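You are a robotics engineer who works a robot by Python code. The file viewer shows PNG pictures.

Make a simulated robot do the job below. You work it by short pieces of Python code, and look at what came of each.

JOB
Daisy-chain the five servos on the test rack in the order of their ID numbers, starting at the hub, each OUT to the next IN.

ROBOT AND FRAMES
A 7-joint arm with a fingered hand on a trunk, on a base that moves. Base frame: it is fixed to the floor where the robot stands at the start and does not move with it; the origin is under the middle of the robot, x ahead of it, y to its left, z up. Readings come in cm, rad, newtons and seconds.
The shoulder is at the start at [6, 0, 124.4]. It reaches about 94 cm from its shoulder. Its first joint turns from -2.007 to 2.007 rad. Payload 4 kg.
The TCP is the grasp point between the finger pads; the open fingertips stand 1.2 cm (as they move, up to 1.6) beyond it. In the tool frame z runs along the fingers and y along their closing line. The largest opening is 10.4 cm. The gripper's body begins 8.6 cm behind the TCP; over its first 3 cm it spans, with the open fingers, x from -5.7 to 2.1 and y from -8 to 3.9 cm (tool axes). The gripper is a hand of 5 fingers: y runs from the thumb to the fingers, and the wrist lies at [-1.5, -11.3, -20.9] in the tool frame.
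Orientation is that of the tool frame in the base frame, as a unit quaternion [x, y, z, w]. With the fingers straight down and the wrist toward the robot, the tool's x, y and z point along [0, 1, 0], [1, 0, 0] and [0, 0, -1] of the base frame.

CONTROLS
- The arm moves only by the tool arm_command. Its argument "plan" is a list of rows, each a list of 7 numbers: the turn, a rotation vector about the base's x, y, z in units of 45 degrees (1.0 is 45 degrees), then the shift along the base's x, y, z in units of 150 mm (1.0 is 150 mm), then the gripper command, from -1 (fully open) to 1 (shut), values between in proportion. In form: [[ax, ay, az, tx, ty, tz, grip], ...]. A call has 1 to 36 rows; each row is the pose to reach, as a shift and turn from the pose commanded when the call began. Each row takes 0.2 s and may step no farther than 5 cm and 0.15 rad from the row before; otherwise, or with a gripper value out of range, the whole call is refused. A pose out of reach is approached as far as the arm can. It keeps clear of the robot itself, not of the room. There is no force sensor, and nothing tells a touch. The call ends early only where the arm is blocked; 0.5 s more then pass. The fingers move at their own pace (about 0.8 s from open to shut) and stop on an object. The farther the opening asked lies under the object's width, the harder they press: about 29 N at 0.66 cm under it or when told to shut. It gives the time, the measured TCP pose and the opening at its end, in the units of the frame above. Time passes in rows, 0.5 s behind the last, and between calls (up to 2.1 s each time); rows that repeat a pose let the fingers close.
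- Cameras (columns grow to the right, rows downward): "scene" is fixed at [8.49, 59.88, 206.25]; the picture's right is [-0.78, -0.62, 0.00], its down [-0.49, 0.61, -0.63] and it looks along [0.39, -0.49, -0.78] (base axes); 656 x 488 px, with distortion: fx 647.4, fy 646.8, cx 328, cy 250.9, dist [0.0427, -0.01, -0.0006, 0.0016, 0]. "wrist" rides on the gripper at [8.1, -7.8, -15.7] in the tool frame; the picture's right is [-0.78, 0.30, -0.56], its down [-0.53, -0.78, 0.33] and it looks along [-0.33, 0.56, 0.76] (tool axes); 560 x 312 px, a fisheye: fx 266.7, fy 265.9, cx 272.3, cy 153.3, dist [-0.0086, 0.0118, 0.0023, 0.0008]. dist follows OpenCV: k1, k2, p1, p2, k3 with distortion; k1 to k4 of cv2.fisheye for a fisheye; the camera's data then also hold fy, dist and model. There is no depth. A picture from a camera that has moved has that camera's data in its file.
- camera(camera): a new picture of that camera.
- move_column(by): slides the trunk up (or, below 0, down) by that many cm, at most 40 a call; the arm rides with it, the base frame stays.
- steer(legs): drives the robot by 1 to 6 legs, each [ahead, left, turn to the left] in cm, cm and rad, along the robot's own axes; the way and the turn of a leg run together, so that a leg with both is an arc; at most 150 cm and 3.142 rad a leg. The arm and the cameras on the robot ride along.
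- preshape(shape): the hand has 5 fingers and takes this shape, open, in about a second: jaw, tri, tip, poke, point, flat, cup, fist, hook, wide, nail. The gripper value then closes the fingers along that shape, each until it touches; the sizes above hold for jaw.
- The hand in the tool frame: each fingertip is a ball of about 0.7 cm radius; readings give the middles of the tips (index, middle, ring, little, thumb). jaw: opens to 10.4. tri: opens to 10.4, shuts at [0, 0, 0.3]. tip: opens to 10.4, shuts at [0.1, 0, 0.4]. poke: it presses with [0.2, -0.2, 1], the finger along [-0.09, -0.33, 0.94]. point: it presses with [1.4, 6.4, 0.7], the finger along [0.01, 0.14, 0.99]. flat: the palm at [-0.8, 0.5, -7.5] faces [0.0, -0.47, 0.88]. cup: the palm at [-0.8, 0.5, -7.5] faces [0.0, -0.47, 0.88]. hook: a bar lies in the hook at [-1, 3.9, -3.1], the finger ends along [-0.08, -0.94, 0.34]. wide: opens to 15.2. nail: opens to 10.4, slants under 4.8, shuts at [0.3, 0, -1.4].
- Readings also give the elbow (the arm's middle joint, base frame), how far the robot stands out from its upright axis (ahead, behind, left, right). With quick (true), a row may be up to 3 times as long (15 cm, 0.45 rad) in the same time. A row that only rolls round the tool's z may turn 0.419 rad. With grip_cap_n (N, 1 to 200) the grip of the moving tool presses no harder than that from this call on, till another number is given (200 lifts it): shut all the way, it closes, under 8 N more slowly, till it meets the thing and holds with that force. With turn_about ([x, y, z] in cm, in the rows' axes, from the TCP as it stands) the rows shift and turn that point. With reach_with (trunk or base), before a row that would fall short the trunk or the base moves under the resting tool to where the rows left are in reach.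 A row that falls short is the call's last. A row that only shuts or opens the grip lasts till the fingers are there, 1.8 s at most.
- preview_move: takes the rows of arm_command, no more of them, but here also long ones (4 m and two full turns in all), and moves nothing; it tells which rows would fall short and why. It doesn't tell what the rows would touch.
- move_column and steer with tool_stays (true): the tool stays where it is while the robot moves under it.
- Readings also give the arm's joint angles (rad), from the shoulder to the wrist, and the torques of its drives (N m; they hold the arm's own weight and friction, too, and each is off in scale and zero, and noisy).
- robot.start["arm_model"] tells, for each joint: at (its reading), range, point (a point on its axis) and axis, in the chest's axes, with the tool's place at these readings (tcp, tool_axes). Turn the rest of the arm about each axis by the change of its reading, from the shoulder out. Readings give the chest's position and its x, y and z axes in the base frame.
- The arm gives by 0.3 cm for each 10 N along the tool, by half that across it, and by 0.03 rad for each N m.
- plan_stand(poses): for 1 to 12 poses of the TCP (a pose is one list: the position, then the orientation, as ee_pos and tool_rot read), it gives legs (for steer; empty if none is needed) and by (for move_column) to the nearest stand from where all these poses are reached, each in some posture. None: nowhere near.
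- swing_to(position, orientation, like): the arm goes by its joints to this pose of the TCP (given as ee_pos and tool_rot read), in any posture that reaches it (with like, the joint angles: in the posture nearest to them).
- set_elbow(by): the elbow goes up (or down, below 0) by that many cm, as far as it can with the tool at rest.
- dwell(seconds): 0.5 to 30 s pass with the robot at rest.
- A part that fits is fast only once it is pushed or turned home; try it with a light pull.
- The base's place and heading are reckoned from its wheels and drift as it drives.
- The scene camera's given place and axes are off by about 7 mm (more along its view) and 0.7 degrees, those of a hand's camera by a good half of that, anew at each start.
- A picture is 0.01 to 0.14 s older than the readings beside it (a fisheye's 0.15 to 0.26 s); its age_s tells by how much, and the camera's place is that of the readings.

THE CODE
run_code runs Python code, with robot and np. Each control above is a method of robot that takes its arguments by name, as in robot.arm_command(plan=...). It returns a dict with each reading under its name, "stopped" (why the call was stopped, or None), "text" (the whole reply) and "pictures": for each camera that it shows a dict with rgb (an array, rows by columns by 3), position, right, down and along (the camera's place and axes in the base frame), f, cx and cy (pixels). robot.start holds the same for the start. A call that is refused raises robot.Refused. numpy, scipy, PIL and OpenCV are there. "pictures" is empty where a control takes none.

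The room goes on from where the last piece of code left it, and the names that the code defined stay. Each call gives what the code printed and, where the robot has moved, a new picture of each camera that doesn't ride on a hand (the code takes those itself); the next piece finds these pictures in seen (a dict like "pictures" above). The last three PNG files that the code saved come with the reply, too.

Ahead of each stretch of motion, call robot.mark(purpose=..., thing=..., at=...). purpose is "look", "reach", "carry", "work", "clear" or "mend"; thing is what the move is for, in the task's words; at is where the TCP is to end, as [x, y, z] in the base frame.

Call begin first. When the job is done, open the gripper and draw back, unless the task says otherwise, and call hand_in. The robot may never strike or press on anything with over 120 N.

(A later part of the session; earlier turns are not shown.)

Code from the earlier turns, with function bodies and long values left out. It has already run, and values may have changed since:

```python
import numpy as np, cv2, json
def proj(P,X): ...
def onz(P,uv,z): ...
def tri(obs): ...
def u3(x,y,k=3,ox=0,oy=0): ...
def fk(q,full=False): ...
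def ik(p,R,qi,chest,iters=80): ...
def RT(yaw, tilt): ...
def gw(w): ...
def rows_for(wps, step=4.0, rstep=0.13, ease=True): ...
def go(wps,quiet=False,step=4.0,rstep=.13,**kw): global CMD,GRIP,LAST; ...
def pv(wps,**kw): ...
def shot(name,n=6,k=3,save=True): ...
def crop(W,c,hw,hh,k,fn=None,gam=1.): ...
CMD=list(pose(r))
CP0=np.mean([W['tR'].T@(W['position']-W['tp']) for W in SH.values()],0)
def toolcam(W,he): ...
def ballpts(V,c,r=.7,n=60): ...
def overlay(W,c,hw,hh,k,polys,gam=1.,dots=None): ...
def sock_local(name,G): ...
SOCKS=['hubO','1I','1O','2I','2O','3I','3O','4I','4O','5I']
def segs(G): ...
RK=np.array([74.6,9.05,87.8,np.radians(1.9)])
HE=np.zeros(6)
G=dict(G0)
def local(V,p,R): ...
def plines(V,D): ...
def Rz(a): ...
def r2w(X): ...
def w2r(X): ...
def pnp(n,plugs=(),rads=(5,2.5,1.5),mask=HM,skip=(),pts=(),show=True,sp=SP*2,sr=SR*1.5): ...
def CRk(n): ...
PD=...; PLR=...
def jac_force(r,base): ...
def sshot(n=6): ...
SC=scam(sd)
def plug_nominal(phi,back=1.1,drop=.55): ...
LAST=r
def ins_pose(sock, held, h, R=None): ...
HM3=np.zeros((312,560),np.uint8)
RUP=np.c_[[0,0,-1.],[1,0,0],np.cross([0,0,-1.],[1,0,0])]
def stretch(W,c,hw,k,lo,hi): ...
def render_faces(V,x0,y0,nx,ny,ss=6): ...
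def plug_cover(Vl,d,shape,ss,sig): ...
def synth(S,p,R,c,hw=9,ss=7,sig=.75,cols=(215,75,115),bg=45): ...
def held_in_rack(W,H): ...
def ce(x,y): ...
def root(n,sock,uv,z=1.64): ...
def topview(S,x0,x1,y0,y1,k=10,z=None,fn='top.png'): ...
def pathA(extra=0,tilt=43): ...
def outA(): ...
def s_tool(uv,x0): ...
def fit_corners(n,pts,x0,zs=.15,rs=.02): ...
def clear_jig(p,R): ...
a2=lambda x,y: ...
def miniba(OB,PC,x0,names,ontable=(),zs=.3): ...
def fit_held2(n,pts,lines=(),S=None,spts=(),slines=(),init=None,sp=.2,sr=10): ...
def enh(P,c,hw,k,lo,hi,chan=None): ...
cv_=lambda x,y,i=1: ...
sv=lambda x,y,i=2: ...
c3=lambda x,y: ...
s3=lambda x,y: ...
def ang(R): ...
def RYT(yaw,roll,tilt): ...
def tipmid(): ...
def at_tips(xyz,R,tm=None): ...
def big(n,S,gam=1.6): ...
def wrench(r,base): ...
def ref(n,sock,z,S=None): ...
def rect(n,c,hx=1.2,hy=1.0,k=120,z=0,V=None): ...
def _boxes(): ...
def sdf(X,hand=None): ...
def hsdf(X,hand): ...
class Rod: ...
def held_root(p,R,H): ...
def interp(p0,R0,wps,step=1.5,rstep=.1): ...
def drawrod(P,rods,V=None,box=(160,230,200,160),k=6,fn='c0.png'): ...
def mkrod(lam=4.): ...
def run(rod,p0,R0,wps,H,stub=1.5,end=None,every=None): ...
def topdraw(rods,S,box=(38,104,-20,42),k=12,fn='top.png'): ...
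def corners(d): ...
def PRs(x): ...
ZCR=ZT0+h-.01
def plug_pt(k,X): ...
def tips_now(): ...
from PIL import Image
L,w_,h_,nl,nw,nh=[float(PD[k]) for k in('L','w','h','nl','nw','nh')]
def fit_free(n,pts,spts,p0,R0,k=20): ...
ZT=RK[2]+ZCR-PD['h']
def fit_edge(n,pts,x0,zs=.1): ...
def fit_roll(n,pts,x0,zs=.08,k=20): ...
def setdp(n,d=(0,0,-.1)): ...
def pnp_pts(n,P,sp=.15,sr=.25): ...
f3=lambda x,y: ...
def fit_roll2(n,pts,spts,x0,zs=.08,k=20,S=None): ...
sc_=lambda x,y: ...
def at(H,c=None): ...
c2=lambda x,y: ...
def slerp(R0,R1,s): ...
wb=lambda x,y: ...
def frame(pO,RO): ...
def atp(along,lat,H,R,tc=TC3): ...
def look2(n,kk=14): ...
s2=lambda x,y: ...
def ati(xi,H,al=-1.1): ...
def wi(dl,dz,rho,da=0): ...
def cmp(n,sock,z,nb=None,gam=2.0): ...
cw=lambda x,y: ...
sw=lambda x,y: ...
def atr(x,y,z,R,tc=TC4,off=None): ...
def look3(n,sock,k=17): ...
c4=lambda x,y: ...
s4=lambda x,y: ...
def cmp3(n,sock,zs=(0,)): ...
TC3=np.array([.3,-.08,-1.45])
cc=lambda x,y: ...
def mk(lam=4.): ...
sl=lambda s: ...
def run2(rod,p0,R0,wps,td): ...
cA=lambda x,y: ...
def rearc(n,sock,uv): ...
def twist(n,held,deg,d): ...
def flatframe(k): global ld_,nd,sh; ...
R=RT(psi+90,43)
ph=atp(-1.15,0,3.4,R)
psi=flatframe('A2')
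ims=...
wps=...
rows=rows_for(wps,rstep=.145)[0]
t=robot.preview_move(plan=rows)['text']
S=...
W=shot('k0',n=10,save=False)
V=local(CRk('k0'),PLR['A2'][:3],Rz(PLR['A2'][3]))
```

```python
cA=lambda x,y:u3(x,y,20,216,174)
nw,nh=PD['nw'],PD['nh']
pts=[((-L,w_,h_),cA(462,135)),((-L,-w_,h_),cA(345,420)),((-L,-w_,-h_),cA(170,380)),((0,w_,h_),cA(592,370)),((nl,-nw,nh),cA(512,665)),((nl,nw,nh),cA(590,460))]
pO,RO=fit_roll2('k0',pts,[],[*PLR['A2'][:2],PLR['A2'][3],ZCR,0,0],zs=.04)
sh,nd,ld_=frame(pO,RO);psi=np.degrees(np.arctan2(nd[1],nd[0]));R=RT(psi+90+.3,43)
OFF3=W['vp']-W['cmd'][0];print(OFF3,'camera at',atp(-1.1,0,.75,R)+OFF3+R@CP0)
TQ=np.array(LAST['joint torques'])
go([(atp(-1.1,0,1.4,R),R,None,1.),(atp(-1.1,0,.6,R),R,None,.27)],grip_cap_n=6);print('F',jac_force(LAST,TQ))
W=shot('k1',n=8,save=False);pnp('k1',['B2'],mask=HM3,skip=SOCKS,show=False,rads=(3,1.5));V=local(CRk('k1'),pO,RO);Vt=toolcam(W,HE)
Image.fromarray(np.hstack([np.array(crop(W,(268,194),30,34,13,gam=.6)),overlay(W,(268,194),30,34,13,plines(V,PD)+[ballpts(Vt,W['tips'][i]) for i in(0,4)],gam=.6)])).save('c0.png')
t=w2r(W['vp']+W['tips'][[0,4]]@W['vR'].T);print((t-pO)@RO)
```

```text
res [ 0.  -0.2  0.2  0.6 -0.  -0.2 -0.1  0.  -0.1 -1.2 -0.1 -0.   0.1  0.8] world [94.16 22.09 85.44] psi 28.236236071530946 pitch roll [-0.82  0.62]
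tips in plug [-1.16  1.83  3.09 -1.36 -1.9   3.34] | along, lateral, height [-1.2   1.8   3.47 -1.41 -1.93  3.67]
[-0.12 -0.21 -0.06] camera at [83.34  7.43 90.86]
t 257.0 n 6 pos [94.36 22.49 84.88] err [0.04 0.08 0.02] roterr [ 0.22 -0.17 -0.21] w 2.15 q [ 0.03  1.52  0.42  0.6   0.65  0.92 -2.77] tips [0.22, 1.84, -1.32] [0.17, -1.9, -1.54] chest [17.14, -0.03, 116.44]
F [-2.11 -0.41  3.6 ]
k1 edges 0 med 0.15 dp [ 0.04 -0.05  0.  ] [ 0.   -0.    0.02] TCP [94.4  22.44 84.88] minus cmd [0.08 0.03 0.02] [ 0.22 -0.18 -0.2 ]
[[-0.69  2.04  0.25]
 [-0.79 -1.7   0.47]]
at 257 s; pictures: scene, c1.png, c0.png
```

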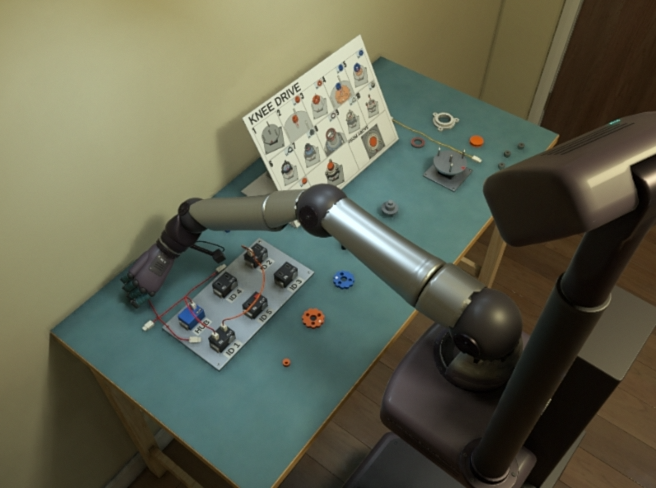

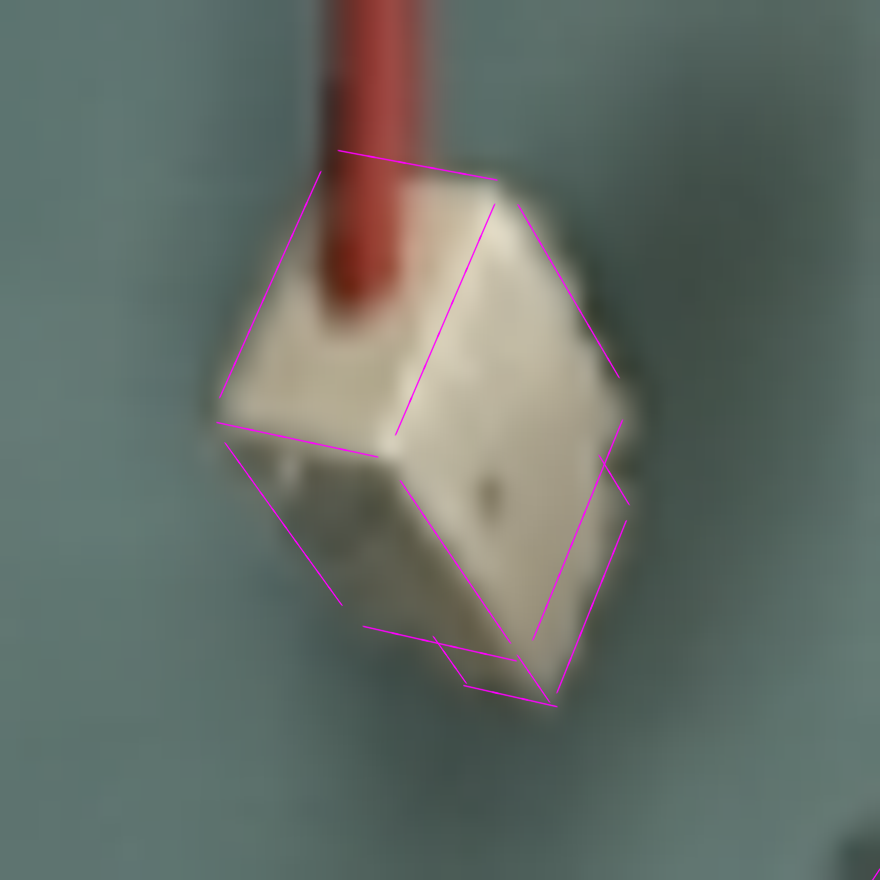

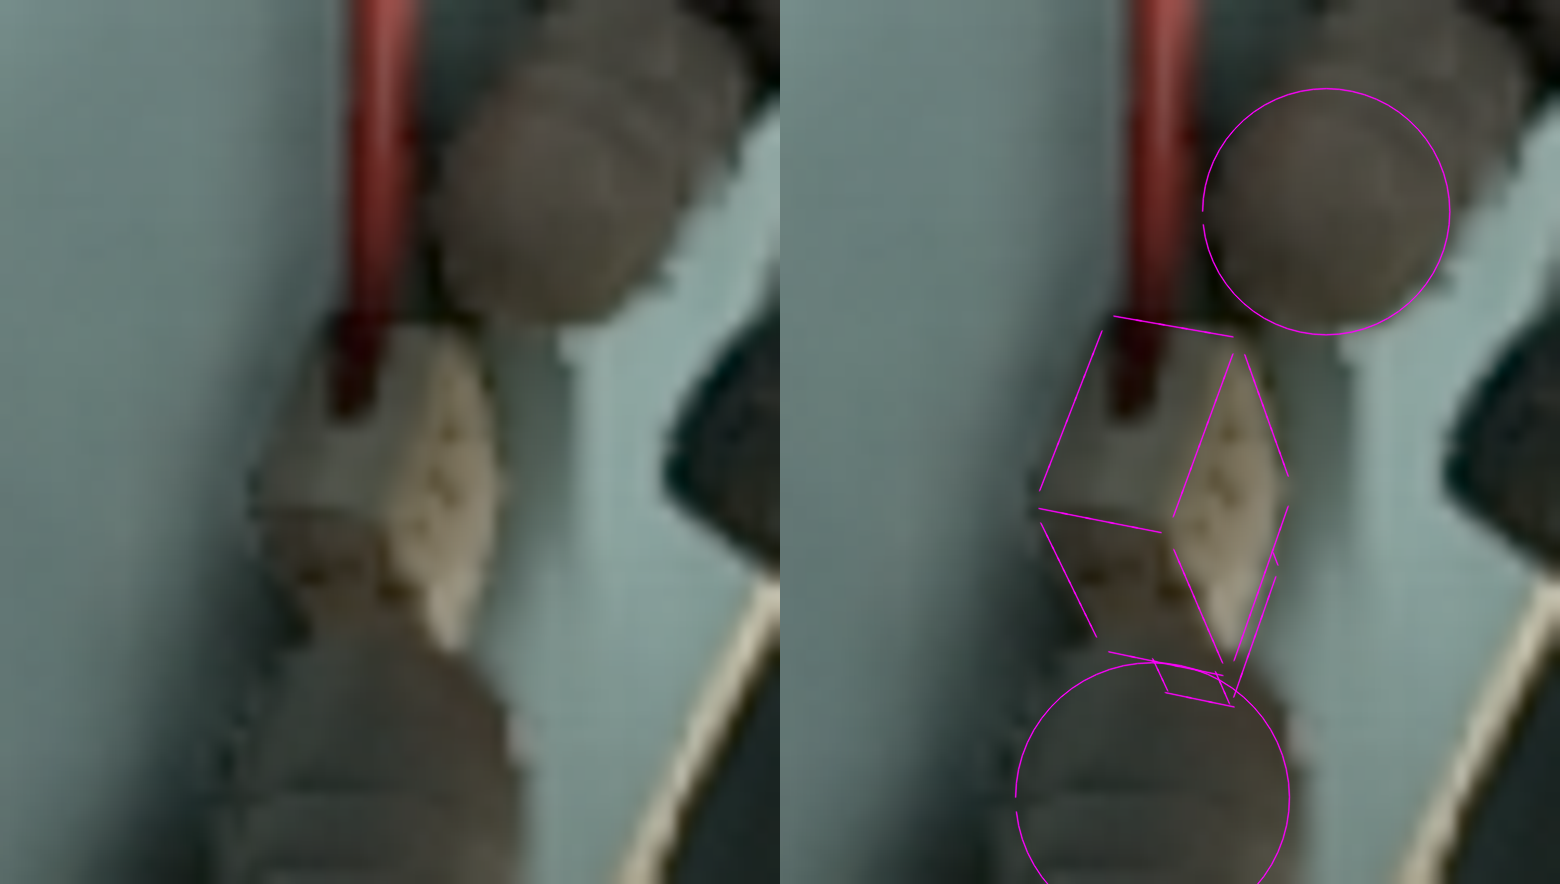

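```python
c=CMD[0].copy()
go([(c-.3*nd+[0,0,.2],None,None),(c-.38*nd+[0,0,-.15],None,None,.2),(None,None,1.)],grip_cap_n=6);print('F',jac_force(LAST,TQ))
W=shot('k2',n=8,save=False);setdp('k2',(0,0,0));V=local(CRk('k2'),pO,RO);Vt=toolcam(W,HE)
Image.fromarray(np.hstack([np.array(crop(W,(268,194),30,34,13,gam=.5)),overlay(W,(268,194),30,34,13,plines(V,PD)+[ballpts(Vt,W['tips'][i]) for i in(0,4)],gam=.5)])).save('c0.png')
t=w2r(W['vp']+W['tips'][[0,4]]@W['vR'].T);print((t-pO)@RO)
```

```text
t 258.5 n 4 pos [93.86 22.46 85.02] err [-0.13  0.23  0.31] roterr [ 0.33  0.01 -0.29] w 1.35 q [ 0.04  1.51  0.43  0.63  0.66  0.91 -2.78] tips [0.22, 1.14, -1.39] [0.14, -1.46, -1.54] chest [17.18, 0.11, 116.38]
F [-1.78  0.81  7.52]
[[-1.19  1.61  0.45]
 [-1.24 -0.99  0.63]]
at 259 s; pictures: scene, c0.png
```

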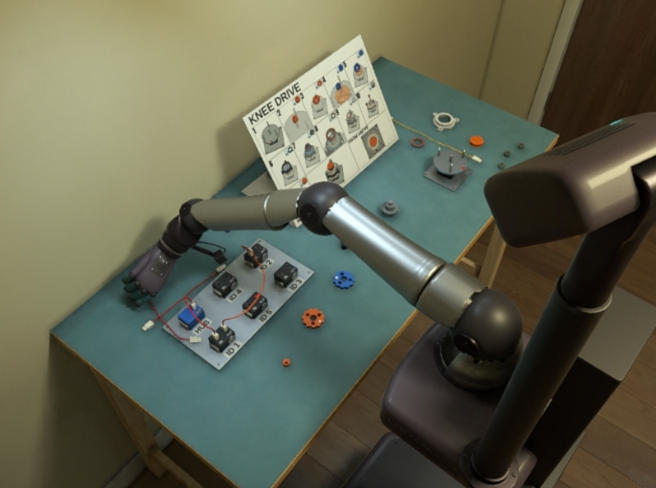

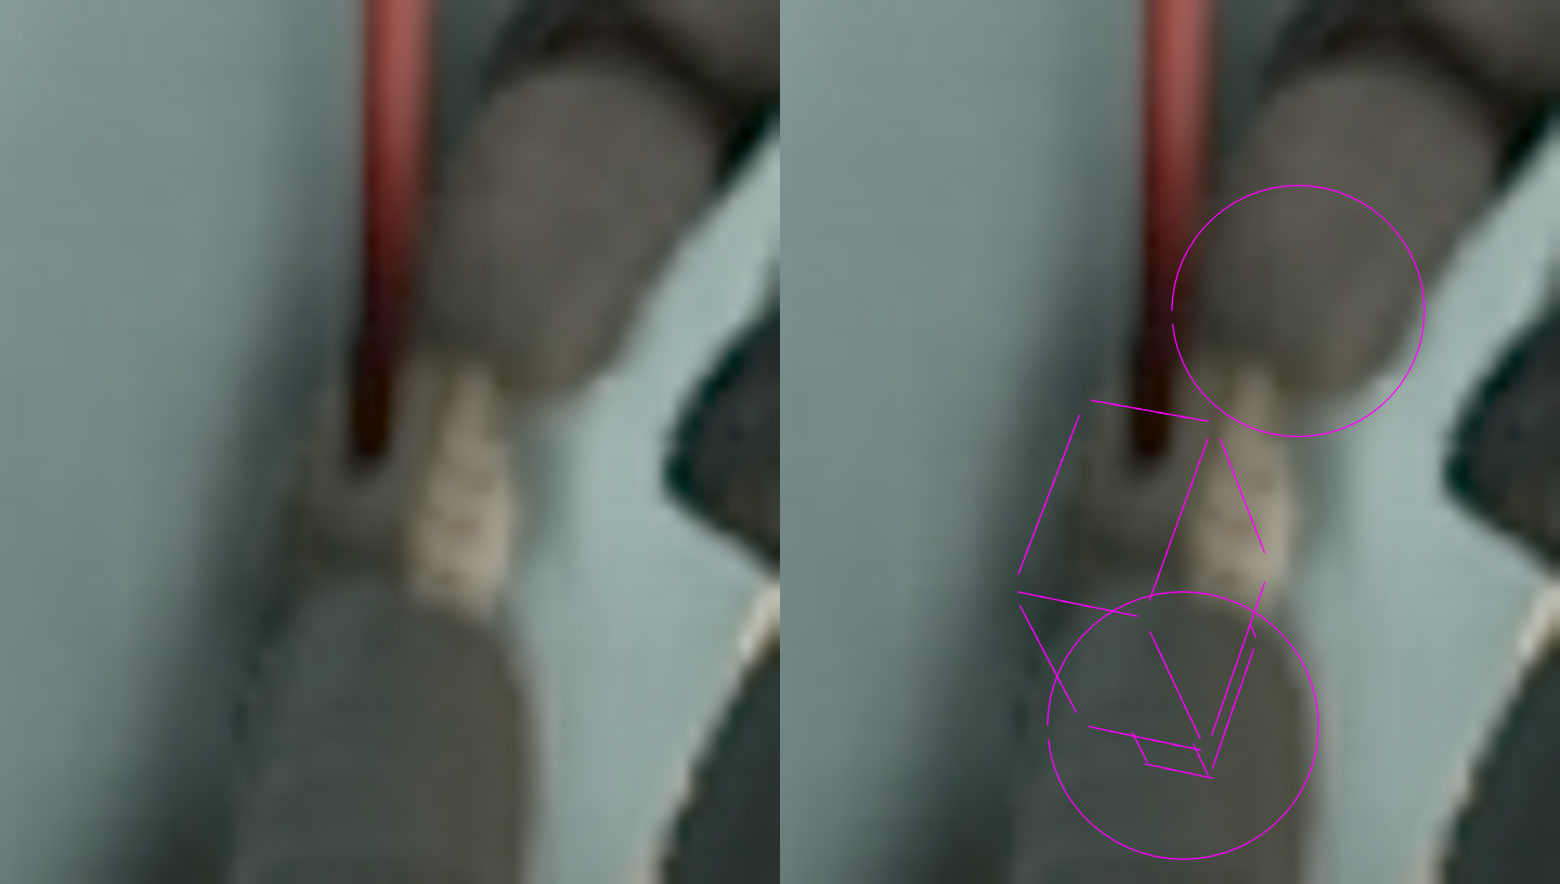

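```python
W=shot('k2',n=10,save=False);setdp('k2',(0,0,0));Vt=toolcam(W,HE);Hn=plug_nominal(43,1.1,.42)
Image.fromarray(np.hstack([np.array(crop(W,(268,194),30,34,13,gam=.5)),overlay(W,(268,194),30,34,13,plines(local(Vt,*Hn),PD)+[ballpts(Vt,W['tips'][i]) for i in(0,4)],gam=.5)])).save('c0.png')
print(W['tips'][[0,4]],tips_now()[[0,4]],Hn)
```

```text
[[ 0.22  1.14 -1.39]
 [ 0.14 -1.46 -1.54]] [[ 0.56  0.91 -1.33]
 [ 0.36 -1.65 -1.41]] (array([-0.24,  0.  , -0.36]), array([[-0.73,  0.  , -0.68],
       [ 0.  ,  1.  ,  0.  ],
       [ 0.68,  0.  , -0.73]]))
at 259 s; pictures: scene, c0.png
```

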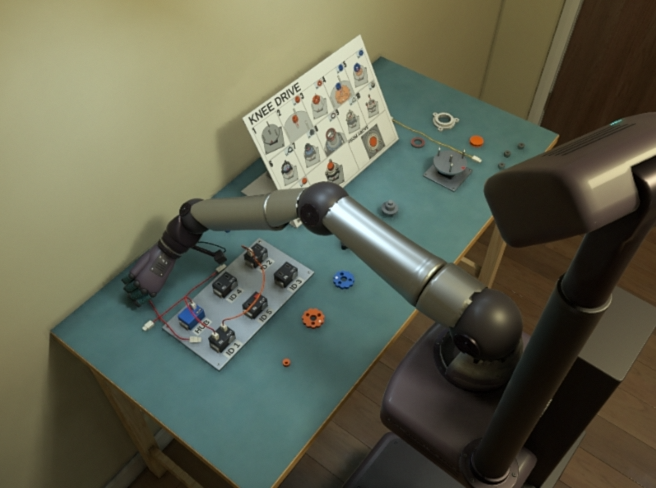

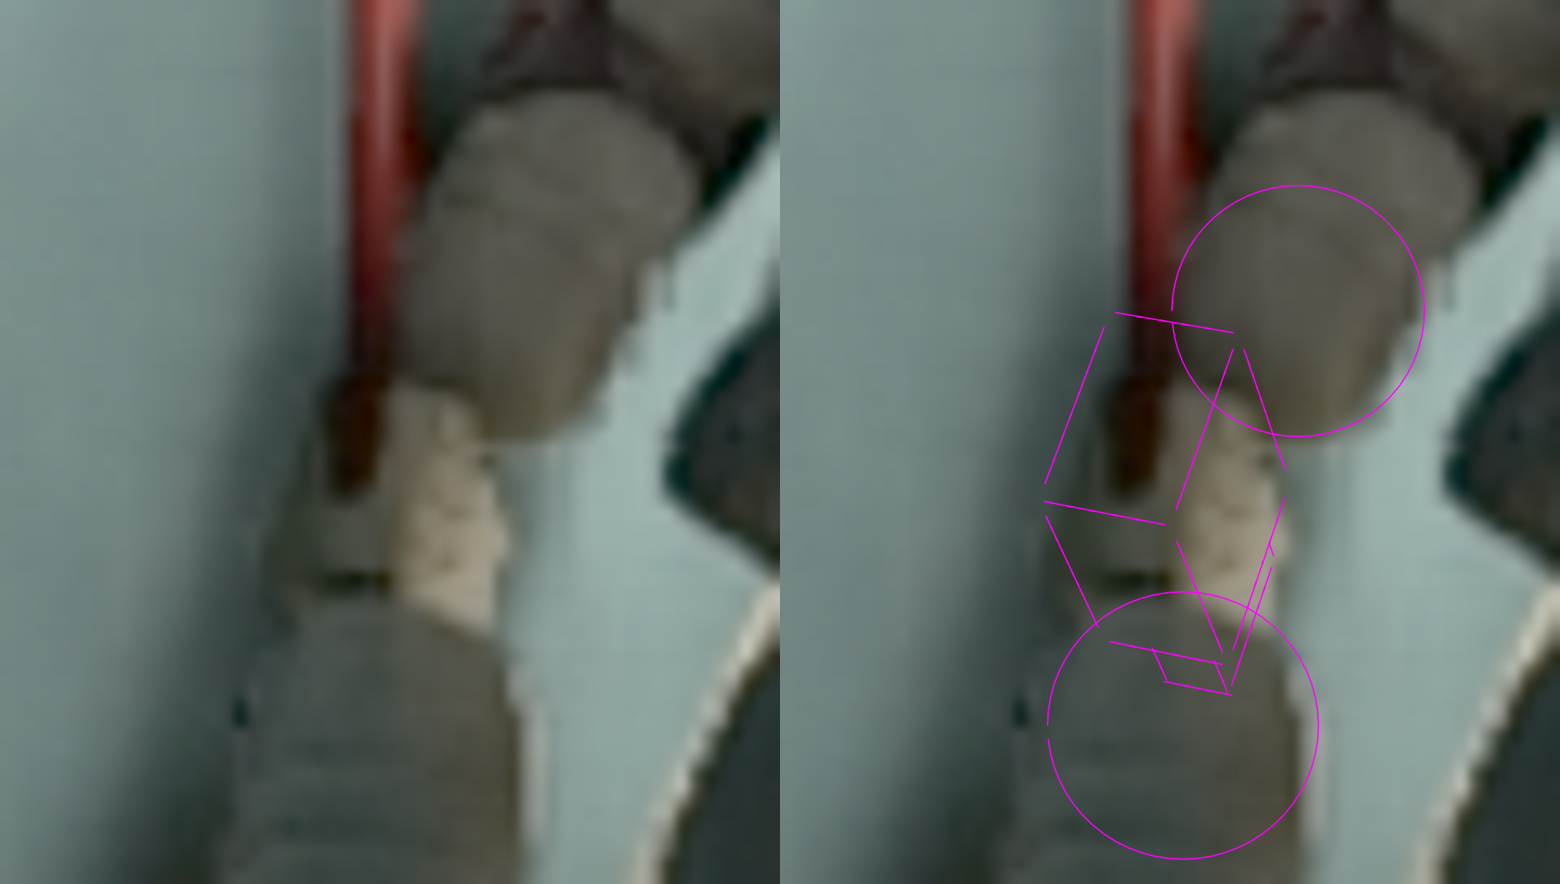

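```python
Hn=(Hn[0]+[0,-.33,0],Hn[1]);pins,Rins=ins_pose('2O',Hn,1.0);print(pins,ang(Rins))
robot.mark(purpose='carry',thing='red lead A, first plug to ID 2 OUT',at=[float(x) for x in pins])
go([(CMD[0]+[0,0,2.4],None,None,.8),(CMD[0]+[-.8,.2,4.5],None,None,1.2)],grip_cap_n=6)
W=shot('k3',n=10,k=2);setdp('k3',(0,0,0));Vt=toolcam(W,HE)
Image.fromarray(np.hstack([np.array(crop(W,(268,194),30,34,13,gam=.6)),overlay(W,(268,194),30,34,13,plines(local(Vt,*Hn),PD)+[ballpts(Vt,W['tips'][i]) for i in(0,4)],gam=.6)])).save('c0.png')
```

```text
[79.72 -2.16 90.36] yaw 2.2 roll 0.0 tilt -47.0
t 260.6 n 5 pos [93.2  22.42 89.08] err [ 0.01 -0.01 -0.13] roterr [ 0.12 -0.05 -0.37] w 0.79 q [ 0.07  1.39  0.44  0.77  0.65  0.87 -2.76] tips [0.41, 0.86, -1.28] [0.27, -1.53, -1.53] chest [17.29, 0.08, 116.44]
at 261 s; pictures: scene, w_k3.png, c0.png
```

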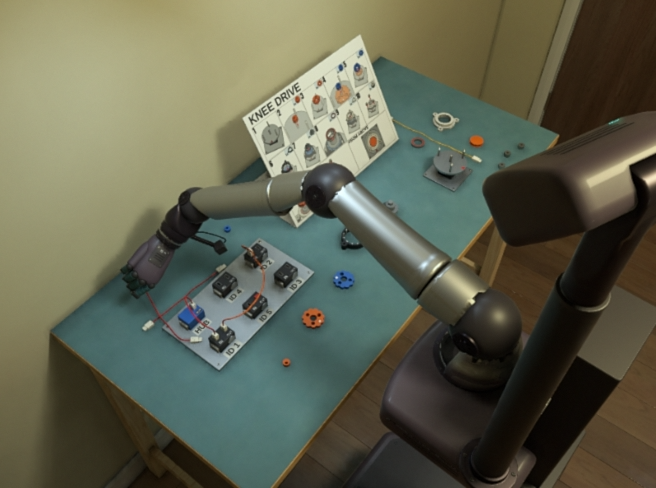

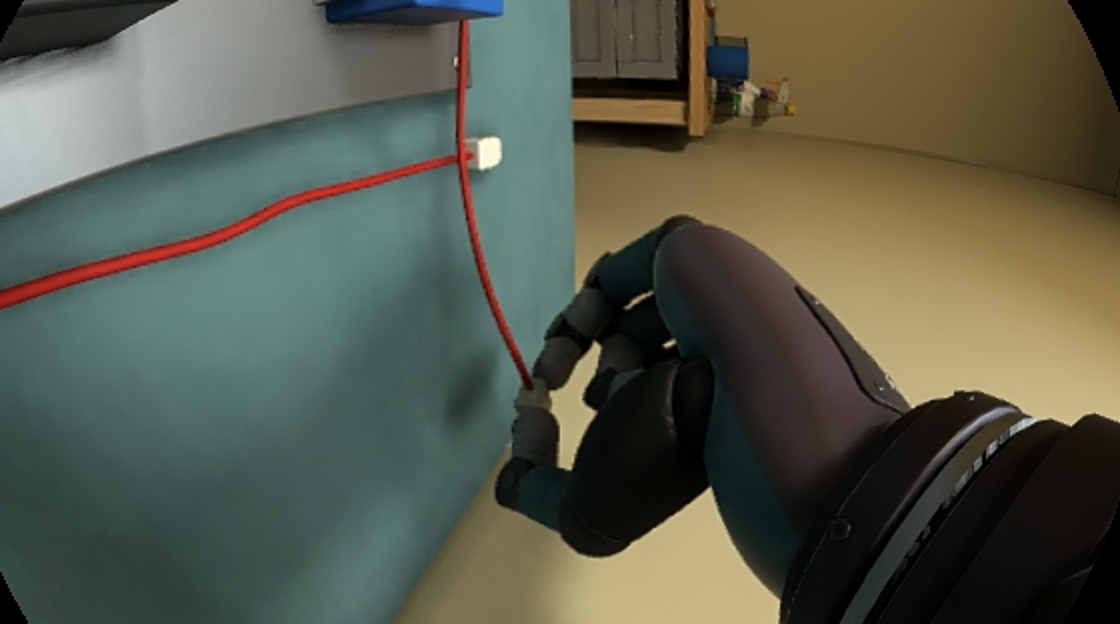

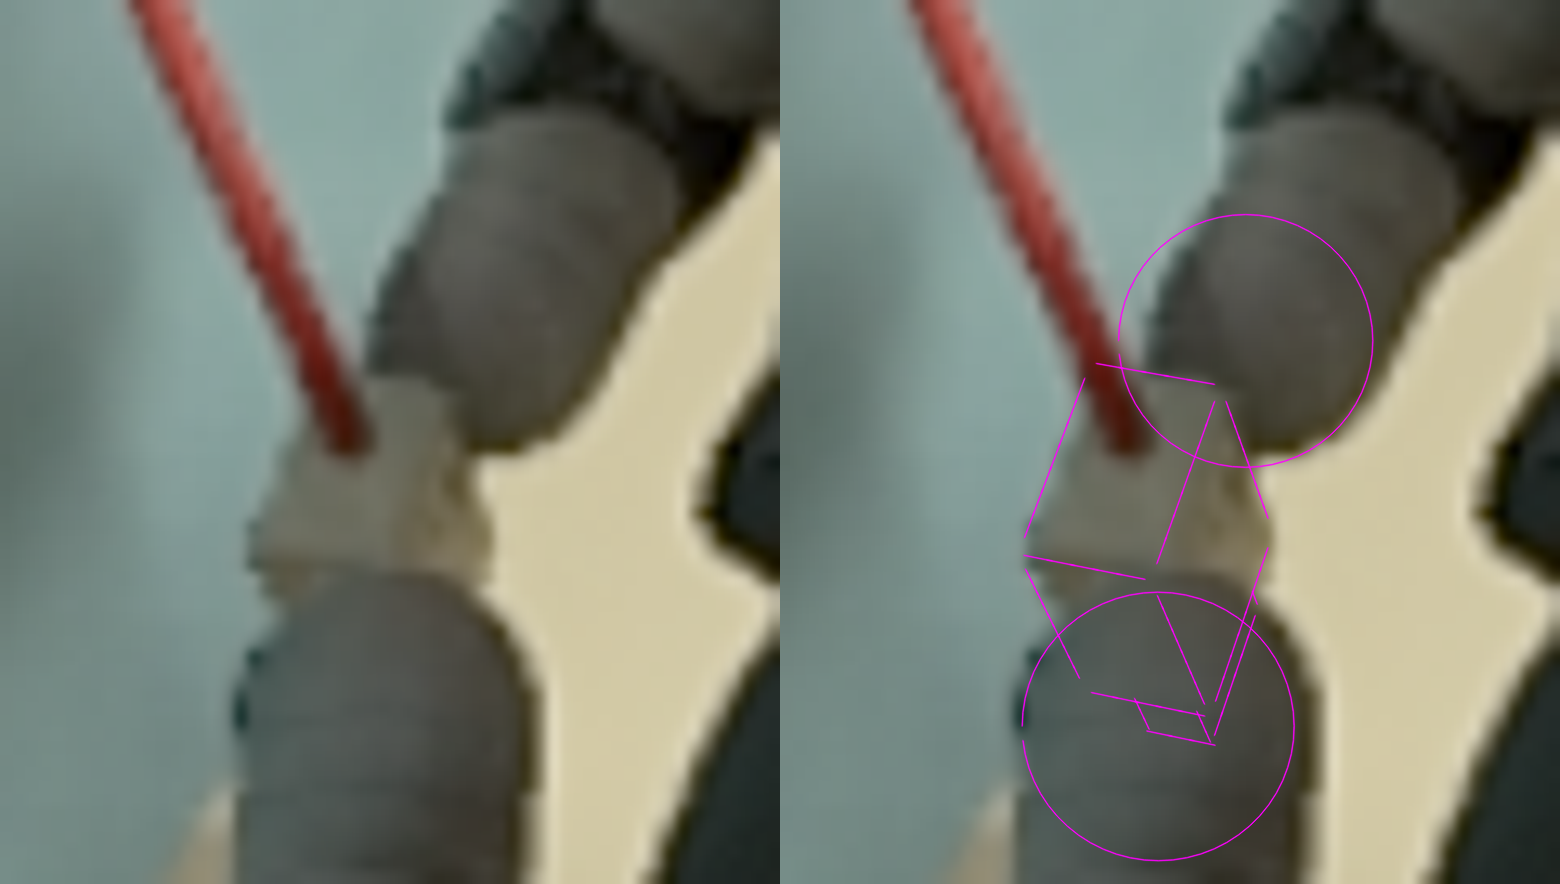

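```python
p0,R0=CMD[0].copy(),CMD[1].copy();rt_,td_=held_root(p0,R0,Hn)
rodA=Rod([rt_,[88,23,86.5],[84,24,85.8],[78,24.6,86],[75.9,23.6,86.2],[74,22.1,86.2]],18.7,lam=4,mp=8,mu=.8,loose0=True)
for i in range(3): rodA.step(rt_,td_,hand=(p0,R0),it=400)
wA=[((87,25,99),RT(75,42)),((83,25,107),RT(40,25)),((89,16,108.5),RT(15,-12)),((94,6,106),RT(4,-42)),((93.5,5,102),Rins),((89,2,96.5),Rins),((84,-1.5,93.5),Rins),(pins+[0,0,1],Rins)]
a,sa=run(rodA,p0,R0,wA+[(pins-[0,0,1.7],Rins)],Hn,stub=0)
for s in sa: print(s[-3].round(1),s[-1].round(1))
S=sshot();topdraw(sa,S,box=(66,104,-16,32),k=18)
pv([(p,R,None,3.) for p,R in wA],rstep=.12)
```

```text
tail [92.49  6.53 85.38] psi 33.0
[75.8 26.4 85.4] [73.6 27.  85.4]
[81.7 25.9 89.2] [81.7 25.9 86.9]
[88.4 16.7 91.4] [88.4 16.7 89.1]
[93.6  5.9 89. ] [93.6  5.9 86.7]
[94.2  7.1 86.2] [95.   9.  85.3]
[93.8  7.1 85.4] [95.   9.  85.4]
[93.8  7.1 85.4] [95.1  9.  85.4]
[92.5  6.5 85.4] [94.4  7.8 85.4]
[92.5  6.5 85.4] [94.4  7.8 85.4]
35 every row is in reach
fingertips at the last pose, as now bent (base frame): [[80.5, -2.8, 92.4], [79.5, -6.6, 94.2], [79.3, -8.3, 93.5], [79.2, -9.6, 93.1], [78.2, -3.1, 92.5]]
at 261 s; pictures: scene, top.png
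```

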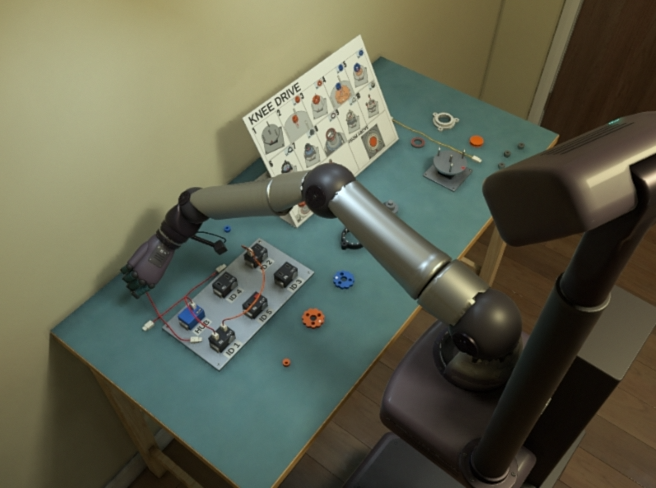

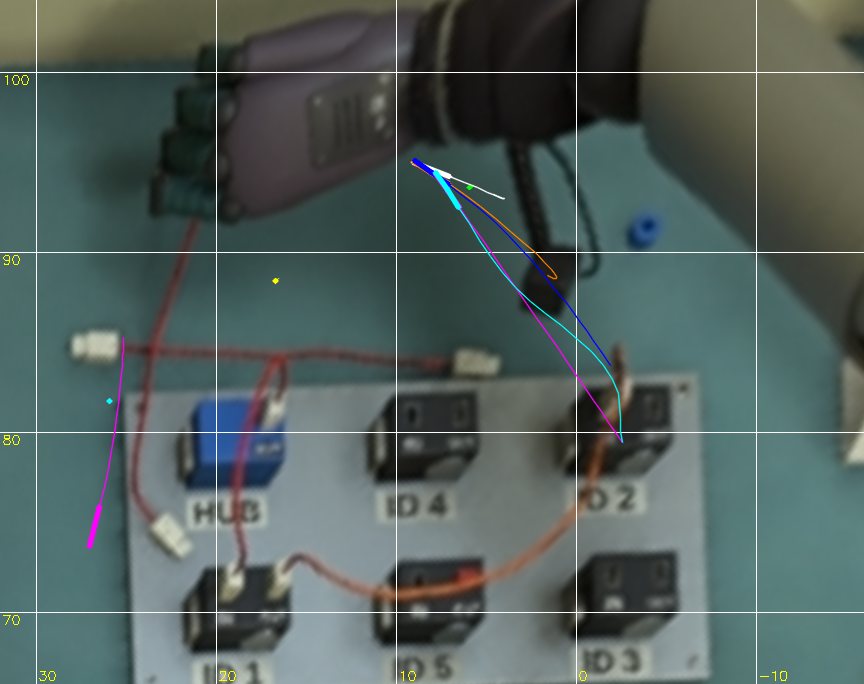

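```python
go([(p,R,None,3.) for p,R in wA[:4]],rstep=.12,grip_cap_n=6)
W=shot('k4',n=10,k=2);setdp('k4',(0,0,0));Vt=toolcam(W,HE);S=sshot()
Image.fromarray(np.hstack([overlay(W,(268,194),30,34,12,plines(local(Vt,*Hn),PD),gam=1.),np.array(crop(S,(190,245),51,51,8,gam=.8))])).save('c0.png')
```

```text
t 266.7 n 25 pos [ 93.82   5.94 105.69] err [-0.18 -0.06 -0.31] roterr [-0.24  0.05 -0.07] w 0.79 q [ 0.66  1.43  1.45  1.01  2.31 -0.74 -2.88] tips [0.41, 0.8, -1.43] [0.27, -1.53, -1.53] chest [17.24, 0.08, 116.55]
at 268 s; pictures: scene, w_k4.png, c0.png
```

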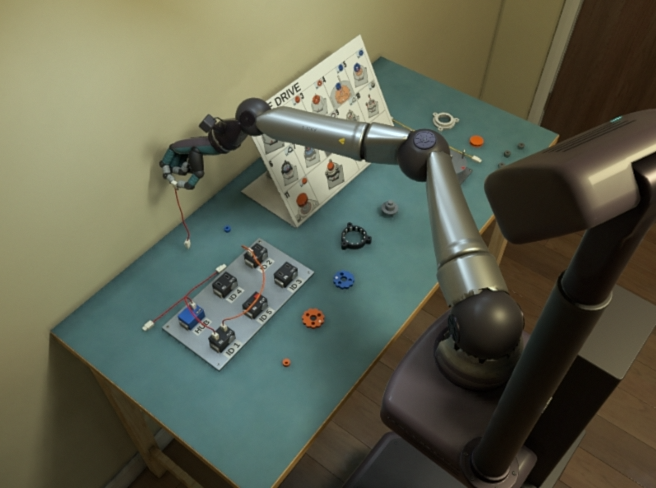

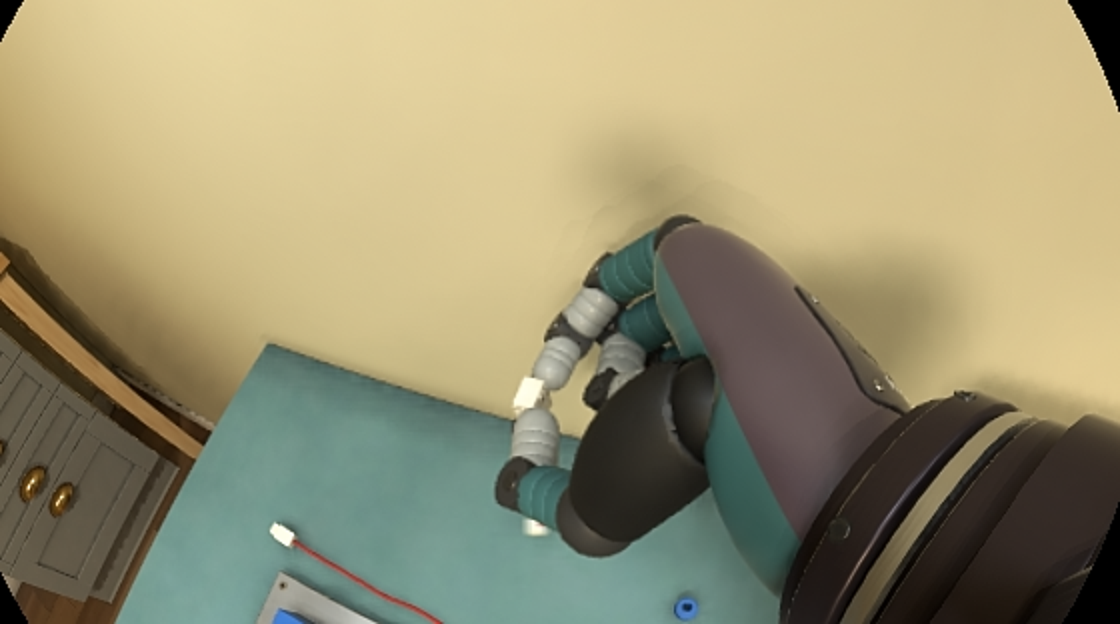

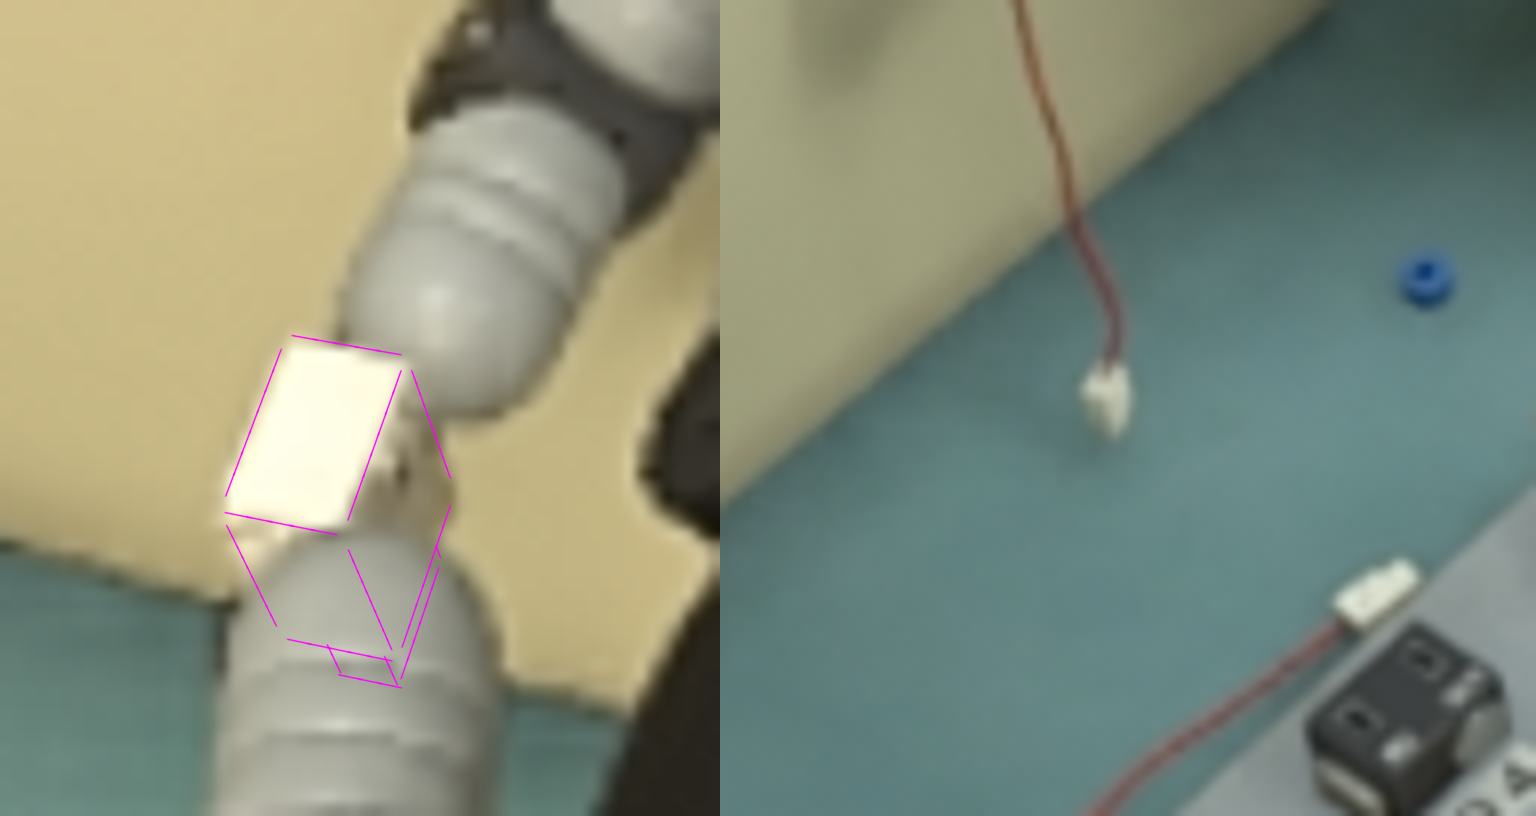

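```python
S=sshot(12); W=shot('k4',n=10,save=False); setdp('k4',(0,0,0))
Image.fromarray(np.hstack([np.array(crop(W,(268,262),12,12,30,gam=2.)),np.array(crop(S,(187,243),12,12,30,gam=1.2))])).save('c0.png')
crop(S,(178,185),22,22,18,'c1.png',gam=1.)
V=CRk('k4')
for z in(86,87,88,89,90,91):
    a=r2w(onz(V,np.array([268.,264]),z-RK[2])[0]);b=r2w(onz(SC,np.array([187.3,243.5]),z-RK[2])[0]);print(z,a,b)
```

```text
c1.png origin 156 163 k 18
86 [93.25  7.76 86.  ] [94.71  5.85 86.  ]
87 [93.06  7.56 87.  ] [93.98  6.29 87.  ]
88 [92.87  7.37 88.  ] [93.25  6.74 88.  ]
89 [92.68  7.18 89.  ] [92.52  7.18 89.  ]
90 [92.49  6.98 90.  ] [91.79  7.63 90.  ]
91 [92.3   6.79 91.  ] [91.06  8.07 91.  ]
at 268 s; pictures: c0.png, c1.png
```

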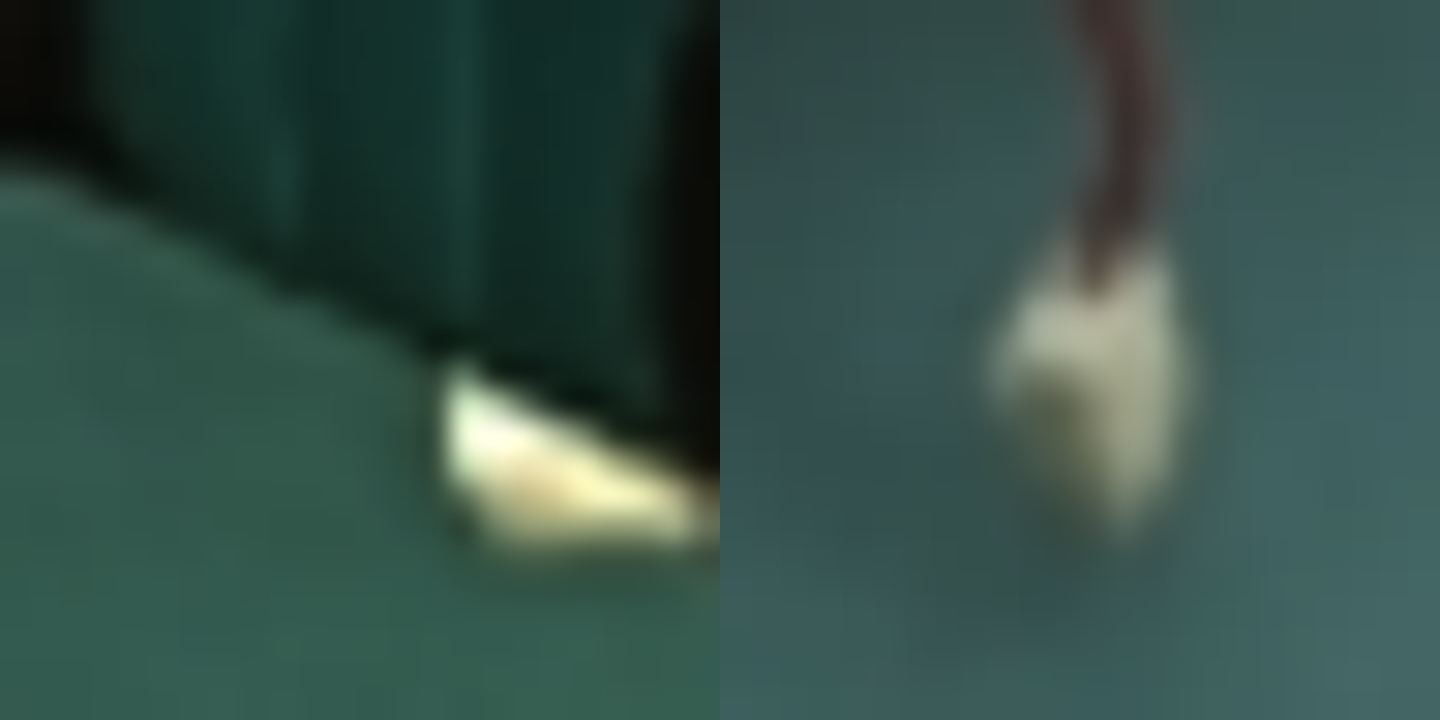

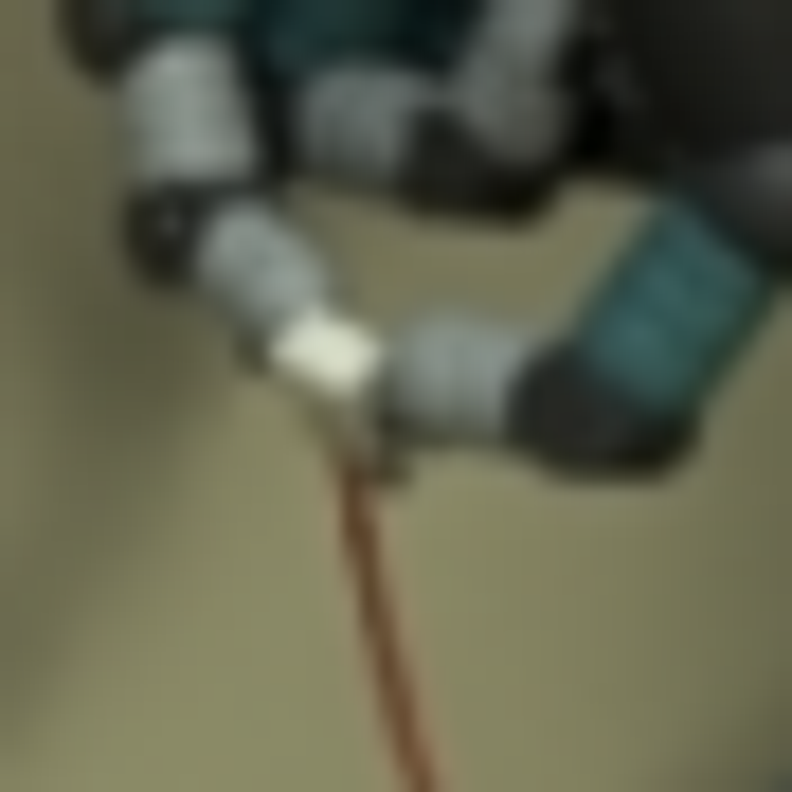

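```python
BLs=r2w(tri([(SC,np.array([297,227.])),(CRk('j5'),np.array([316.5,112.]))])[0]);TLs=r2w(tri([(SC,np.array([243,118.3])),(CRk('j4'),np.array([223.5,4.]))])[0]);print(BLs,TLs)
print(LAST['elbow'] if 'elbow' in LAST else [k for k in LAST], LAST['chest position'])
CH=np.array(LAST['chest position']);p_,R_,pts_,ax_=fk(np.array(LAST['joint angles']),True);print(p_+CH,pts_+CH)
```

```text
[ 78.36 -15.12  85.43] [ 93.32 -15.38 111.24]
[50.54, -21.15, 121.37] [17.24, 0.08, 116.55]
[ 93.82   6.27 106.06] [[ 23.16   0.12 106.57]
 [ 23.16   0.13 116.57]
 [ 31.36  -6.25 118.06]
 [ 50.51 -21.14 121.55]
 [ 61.08 -17.44 121.25]
 [ 83.53  -9.57 120.63]
 [ 87.48  -5.55 116.47]]
at 268 s; pictures: none, as the robot has not moved
```

```python
def segd(A,B,C,D):
    s=np.linspace(0,1,40)[:,None];return np.linalg.norm((A+(B-A)*s)[:,None]-(C+(D-C)*s)[None],axis=2).min()
def signd(P):
    # distance of points to the sign's face (left edge BLs-TLs, running to y=-57)
    P=np.atleast_2d(P);u=(TLs-BLs);n=np.linalg.norm(u);u=u/n;t=np.clip((P-BLs)@u,0,n);Q=BLs+t[:,None]*u;Q[:,1]=np.clip(P[:,1],-57,-15.2);return np.linalg.norm(P-Q,axis=1)
qA=np.array([0.04,1.51,0.43,0.63,0.66,0.91,-2.78])
def evalgrasp(x,y,psi,tilt=43,q=qA,ch=None):
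    ch=CH if ch is None else ch
    R=RT(psi+90,tilt);p=np.array([x,y,ZT+.8])-R@TC3;q,e,er=ik(p,R,q,ch);P=fk(q,True)[2]+ch;s=np.linspace(0,1,20)[:,None]
    cam=p+R@CP0;al=R@np.array([-.33,.56,.76])
    print((x,y,psi),'ik',round(e,2),round(er,2),'q',q,'sign: forearm %.1f hand %.1f cam %.1f'%(signd(P[4]+(P[5]-P[4])*s).min(),signd(P[5]+(p+R@[-1.5,-3,-10]-P[5])*s).min(),signd(cam-2*al)[0]),'cam',cam,'wrist',P[5])
for c in [(93.1,21.6,28),(92,6.7,37),(90,9,37),(90,9,48),(88.5,10,55),(93,3,20),(93.5,0,10),(91,8,25)]: evalgrasp(*c)
```

```text
(93.1, 21.6, 28) ik 0.0 0.0 q [ 0.2   1.7   1.2   0.62 -0.32  0.87 -2.46] sign: forearm 19.6 hand 21.2 cam 21.1 cam [83.13  7.57 90.92] wrist [ 87.83   6.04 101.34]
(92, 6.7, 37) ik 0.0 0.0 q [ 0.33  1.7   1.09  0.42 -0.18  1.28 -2.75] sign: forearm 5.6 hand 5.9 cam 5.0 cam [84.35 -8.71 90.92] wrist [ 89.23  -9.5  101.34]
(90, 9, 37) ik 0.0 0.0 q [ 0.44  1.72  1.27  0.66 -0.41  1.15 -2.64] sign: forearm 7.9 hand 8.0 cam 7.0 cam [82.35 -6.41 90.92] wrist [ 87.23  -7.2  101.34]
(90, 9, 48) ik 0.0 0.0 q [ 0.23  1.71  0.95  0.28 -0.06  1.47 -2.87] sign: forearm 7.8 hand 8.1 cam 6.4 cam [85.43 -7.59 90.92] wrist [ 90.37  -7.43 101.34]
(88.5, 10, 55) ik 0.0 0.0 q [ 0.17  1.73  0.85  0.19  0.03  1.6  -2.94] sign: forearm 9.0 hand 9.4 cam 7.2 cam [85.99 -7.02 90.92] wrist [ 90.87  -6.26 101.34]
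(93, 3, 20) ik 0.0 0.0 q [ 0.55  1.71  1.28  0.73 -0.43  0.94 -2.49] sign: forearm 3.9 hand 3.9 cam 4.4 cam [81.18 -9.5  90.92] wrist [ 85.61 -11.68 101.34]
(93.5, 0, 10) ik 0.0 0.0 q [ 0.64  1.71  1.3   0.85 -0.52  0.77 -2.35] sign: forearm 3.9 hand 3.8 cam 4.7 cam [ 79.69 -10.26  90.92] wrist [ 83.68 -13.17 101.34]
(91, 8, 25) ik 0.0 0.0 q [ 0.53  1.72  1.32  0.83 -0.52  0.91 -2.45] sign: forearm 8.3 hand 8.3 cam 8.3 cam [80.31 -5.49 90.92] wrist [ 84.92  -7.27 101.34]
at 268 s; pictures: none, as the robot has not moved
```

```python
wB=[((93.2,9.2,104.2),RT(3,-45),None,1.),((92.6,8.8,103),Rins,None,.8),((90,7.2,100),Rins,None,1.3),((86.5,2.5,96),Rins,None,2.2),((83,-2.2,93.3),Rins,None,2.2),(pins+[0,-.2,.6],Rins,None,1.8)]
rows=rows_for(wB,rstep=.12)[0];t=robot.preview_move(plan=rows)['text'];print(len(rows),t[:300])
if t.startswith('every'):
    go(wB,rstep=.12,grip_cap_n=6);W=shot('k5',n=10,k=2);S=sshot(10);pnp('k5',mask=HM3,skip=['2I','2O'],show=False);Vt=toolcam(W,HE)
    Image.fromarray(np.hstack([overlay(W,(268,194),30,34,12,plines(local(Vt,*Hn),PD),gam=1.),np.array(crop(S,(228,257),51,41,10,gam=.8))[:816]])).save('c0.png')
```

```text
20 every row is in reach
fingertips at the last pose, as now bent (base frame): [[80.5, -3.0, 92.1], [79.5, -6.8, 93.8], [79.3, -8.5, 93.1], [79.2, -9.8, 92.7], [78.2, -3.3, 92.1]]
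t 272.5 n 20 pos [79.57 -2.21 90.85] err [-0.15  0.15 -0.11] roterr [ 0.1   0.32 -0.3 ] w 0.79 q [ 1.17  1.79  1.44  1.51  2.04 -0.6  -2.92] tips [0.41, 0.8, -1.43] [0.27, -1.53, -1.53] chest [17.13, -0.05, 116.84]
k5 edges 174 med 0.11 dp [ 0.09 -0.07  0.13] [0.09 0.03 0.03] TCP [79.66 -2.28 90.98] minus cmd [-0.05  0.08  0.03] [ 0.19  0.35 -0.26]
at 272 s; pictures: scene, w_k5.png, c0.png
```

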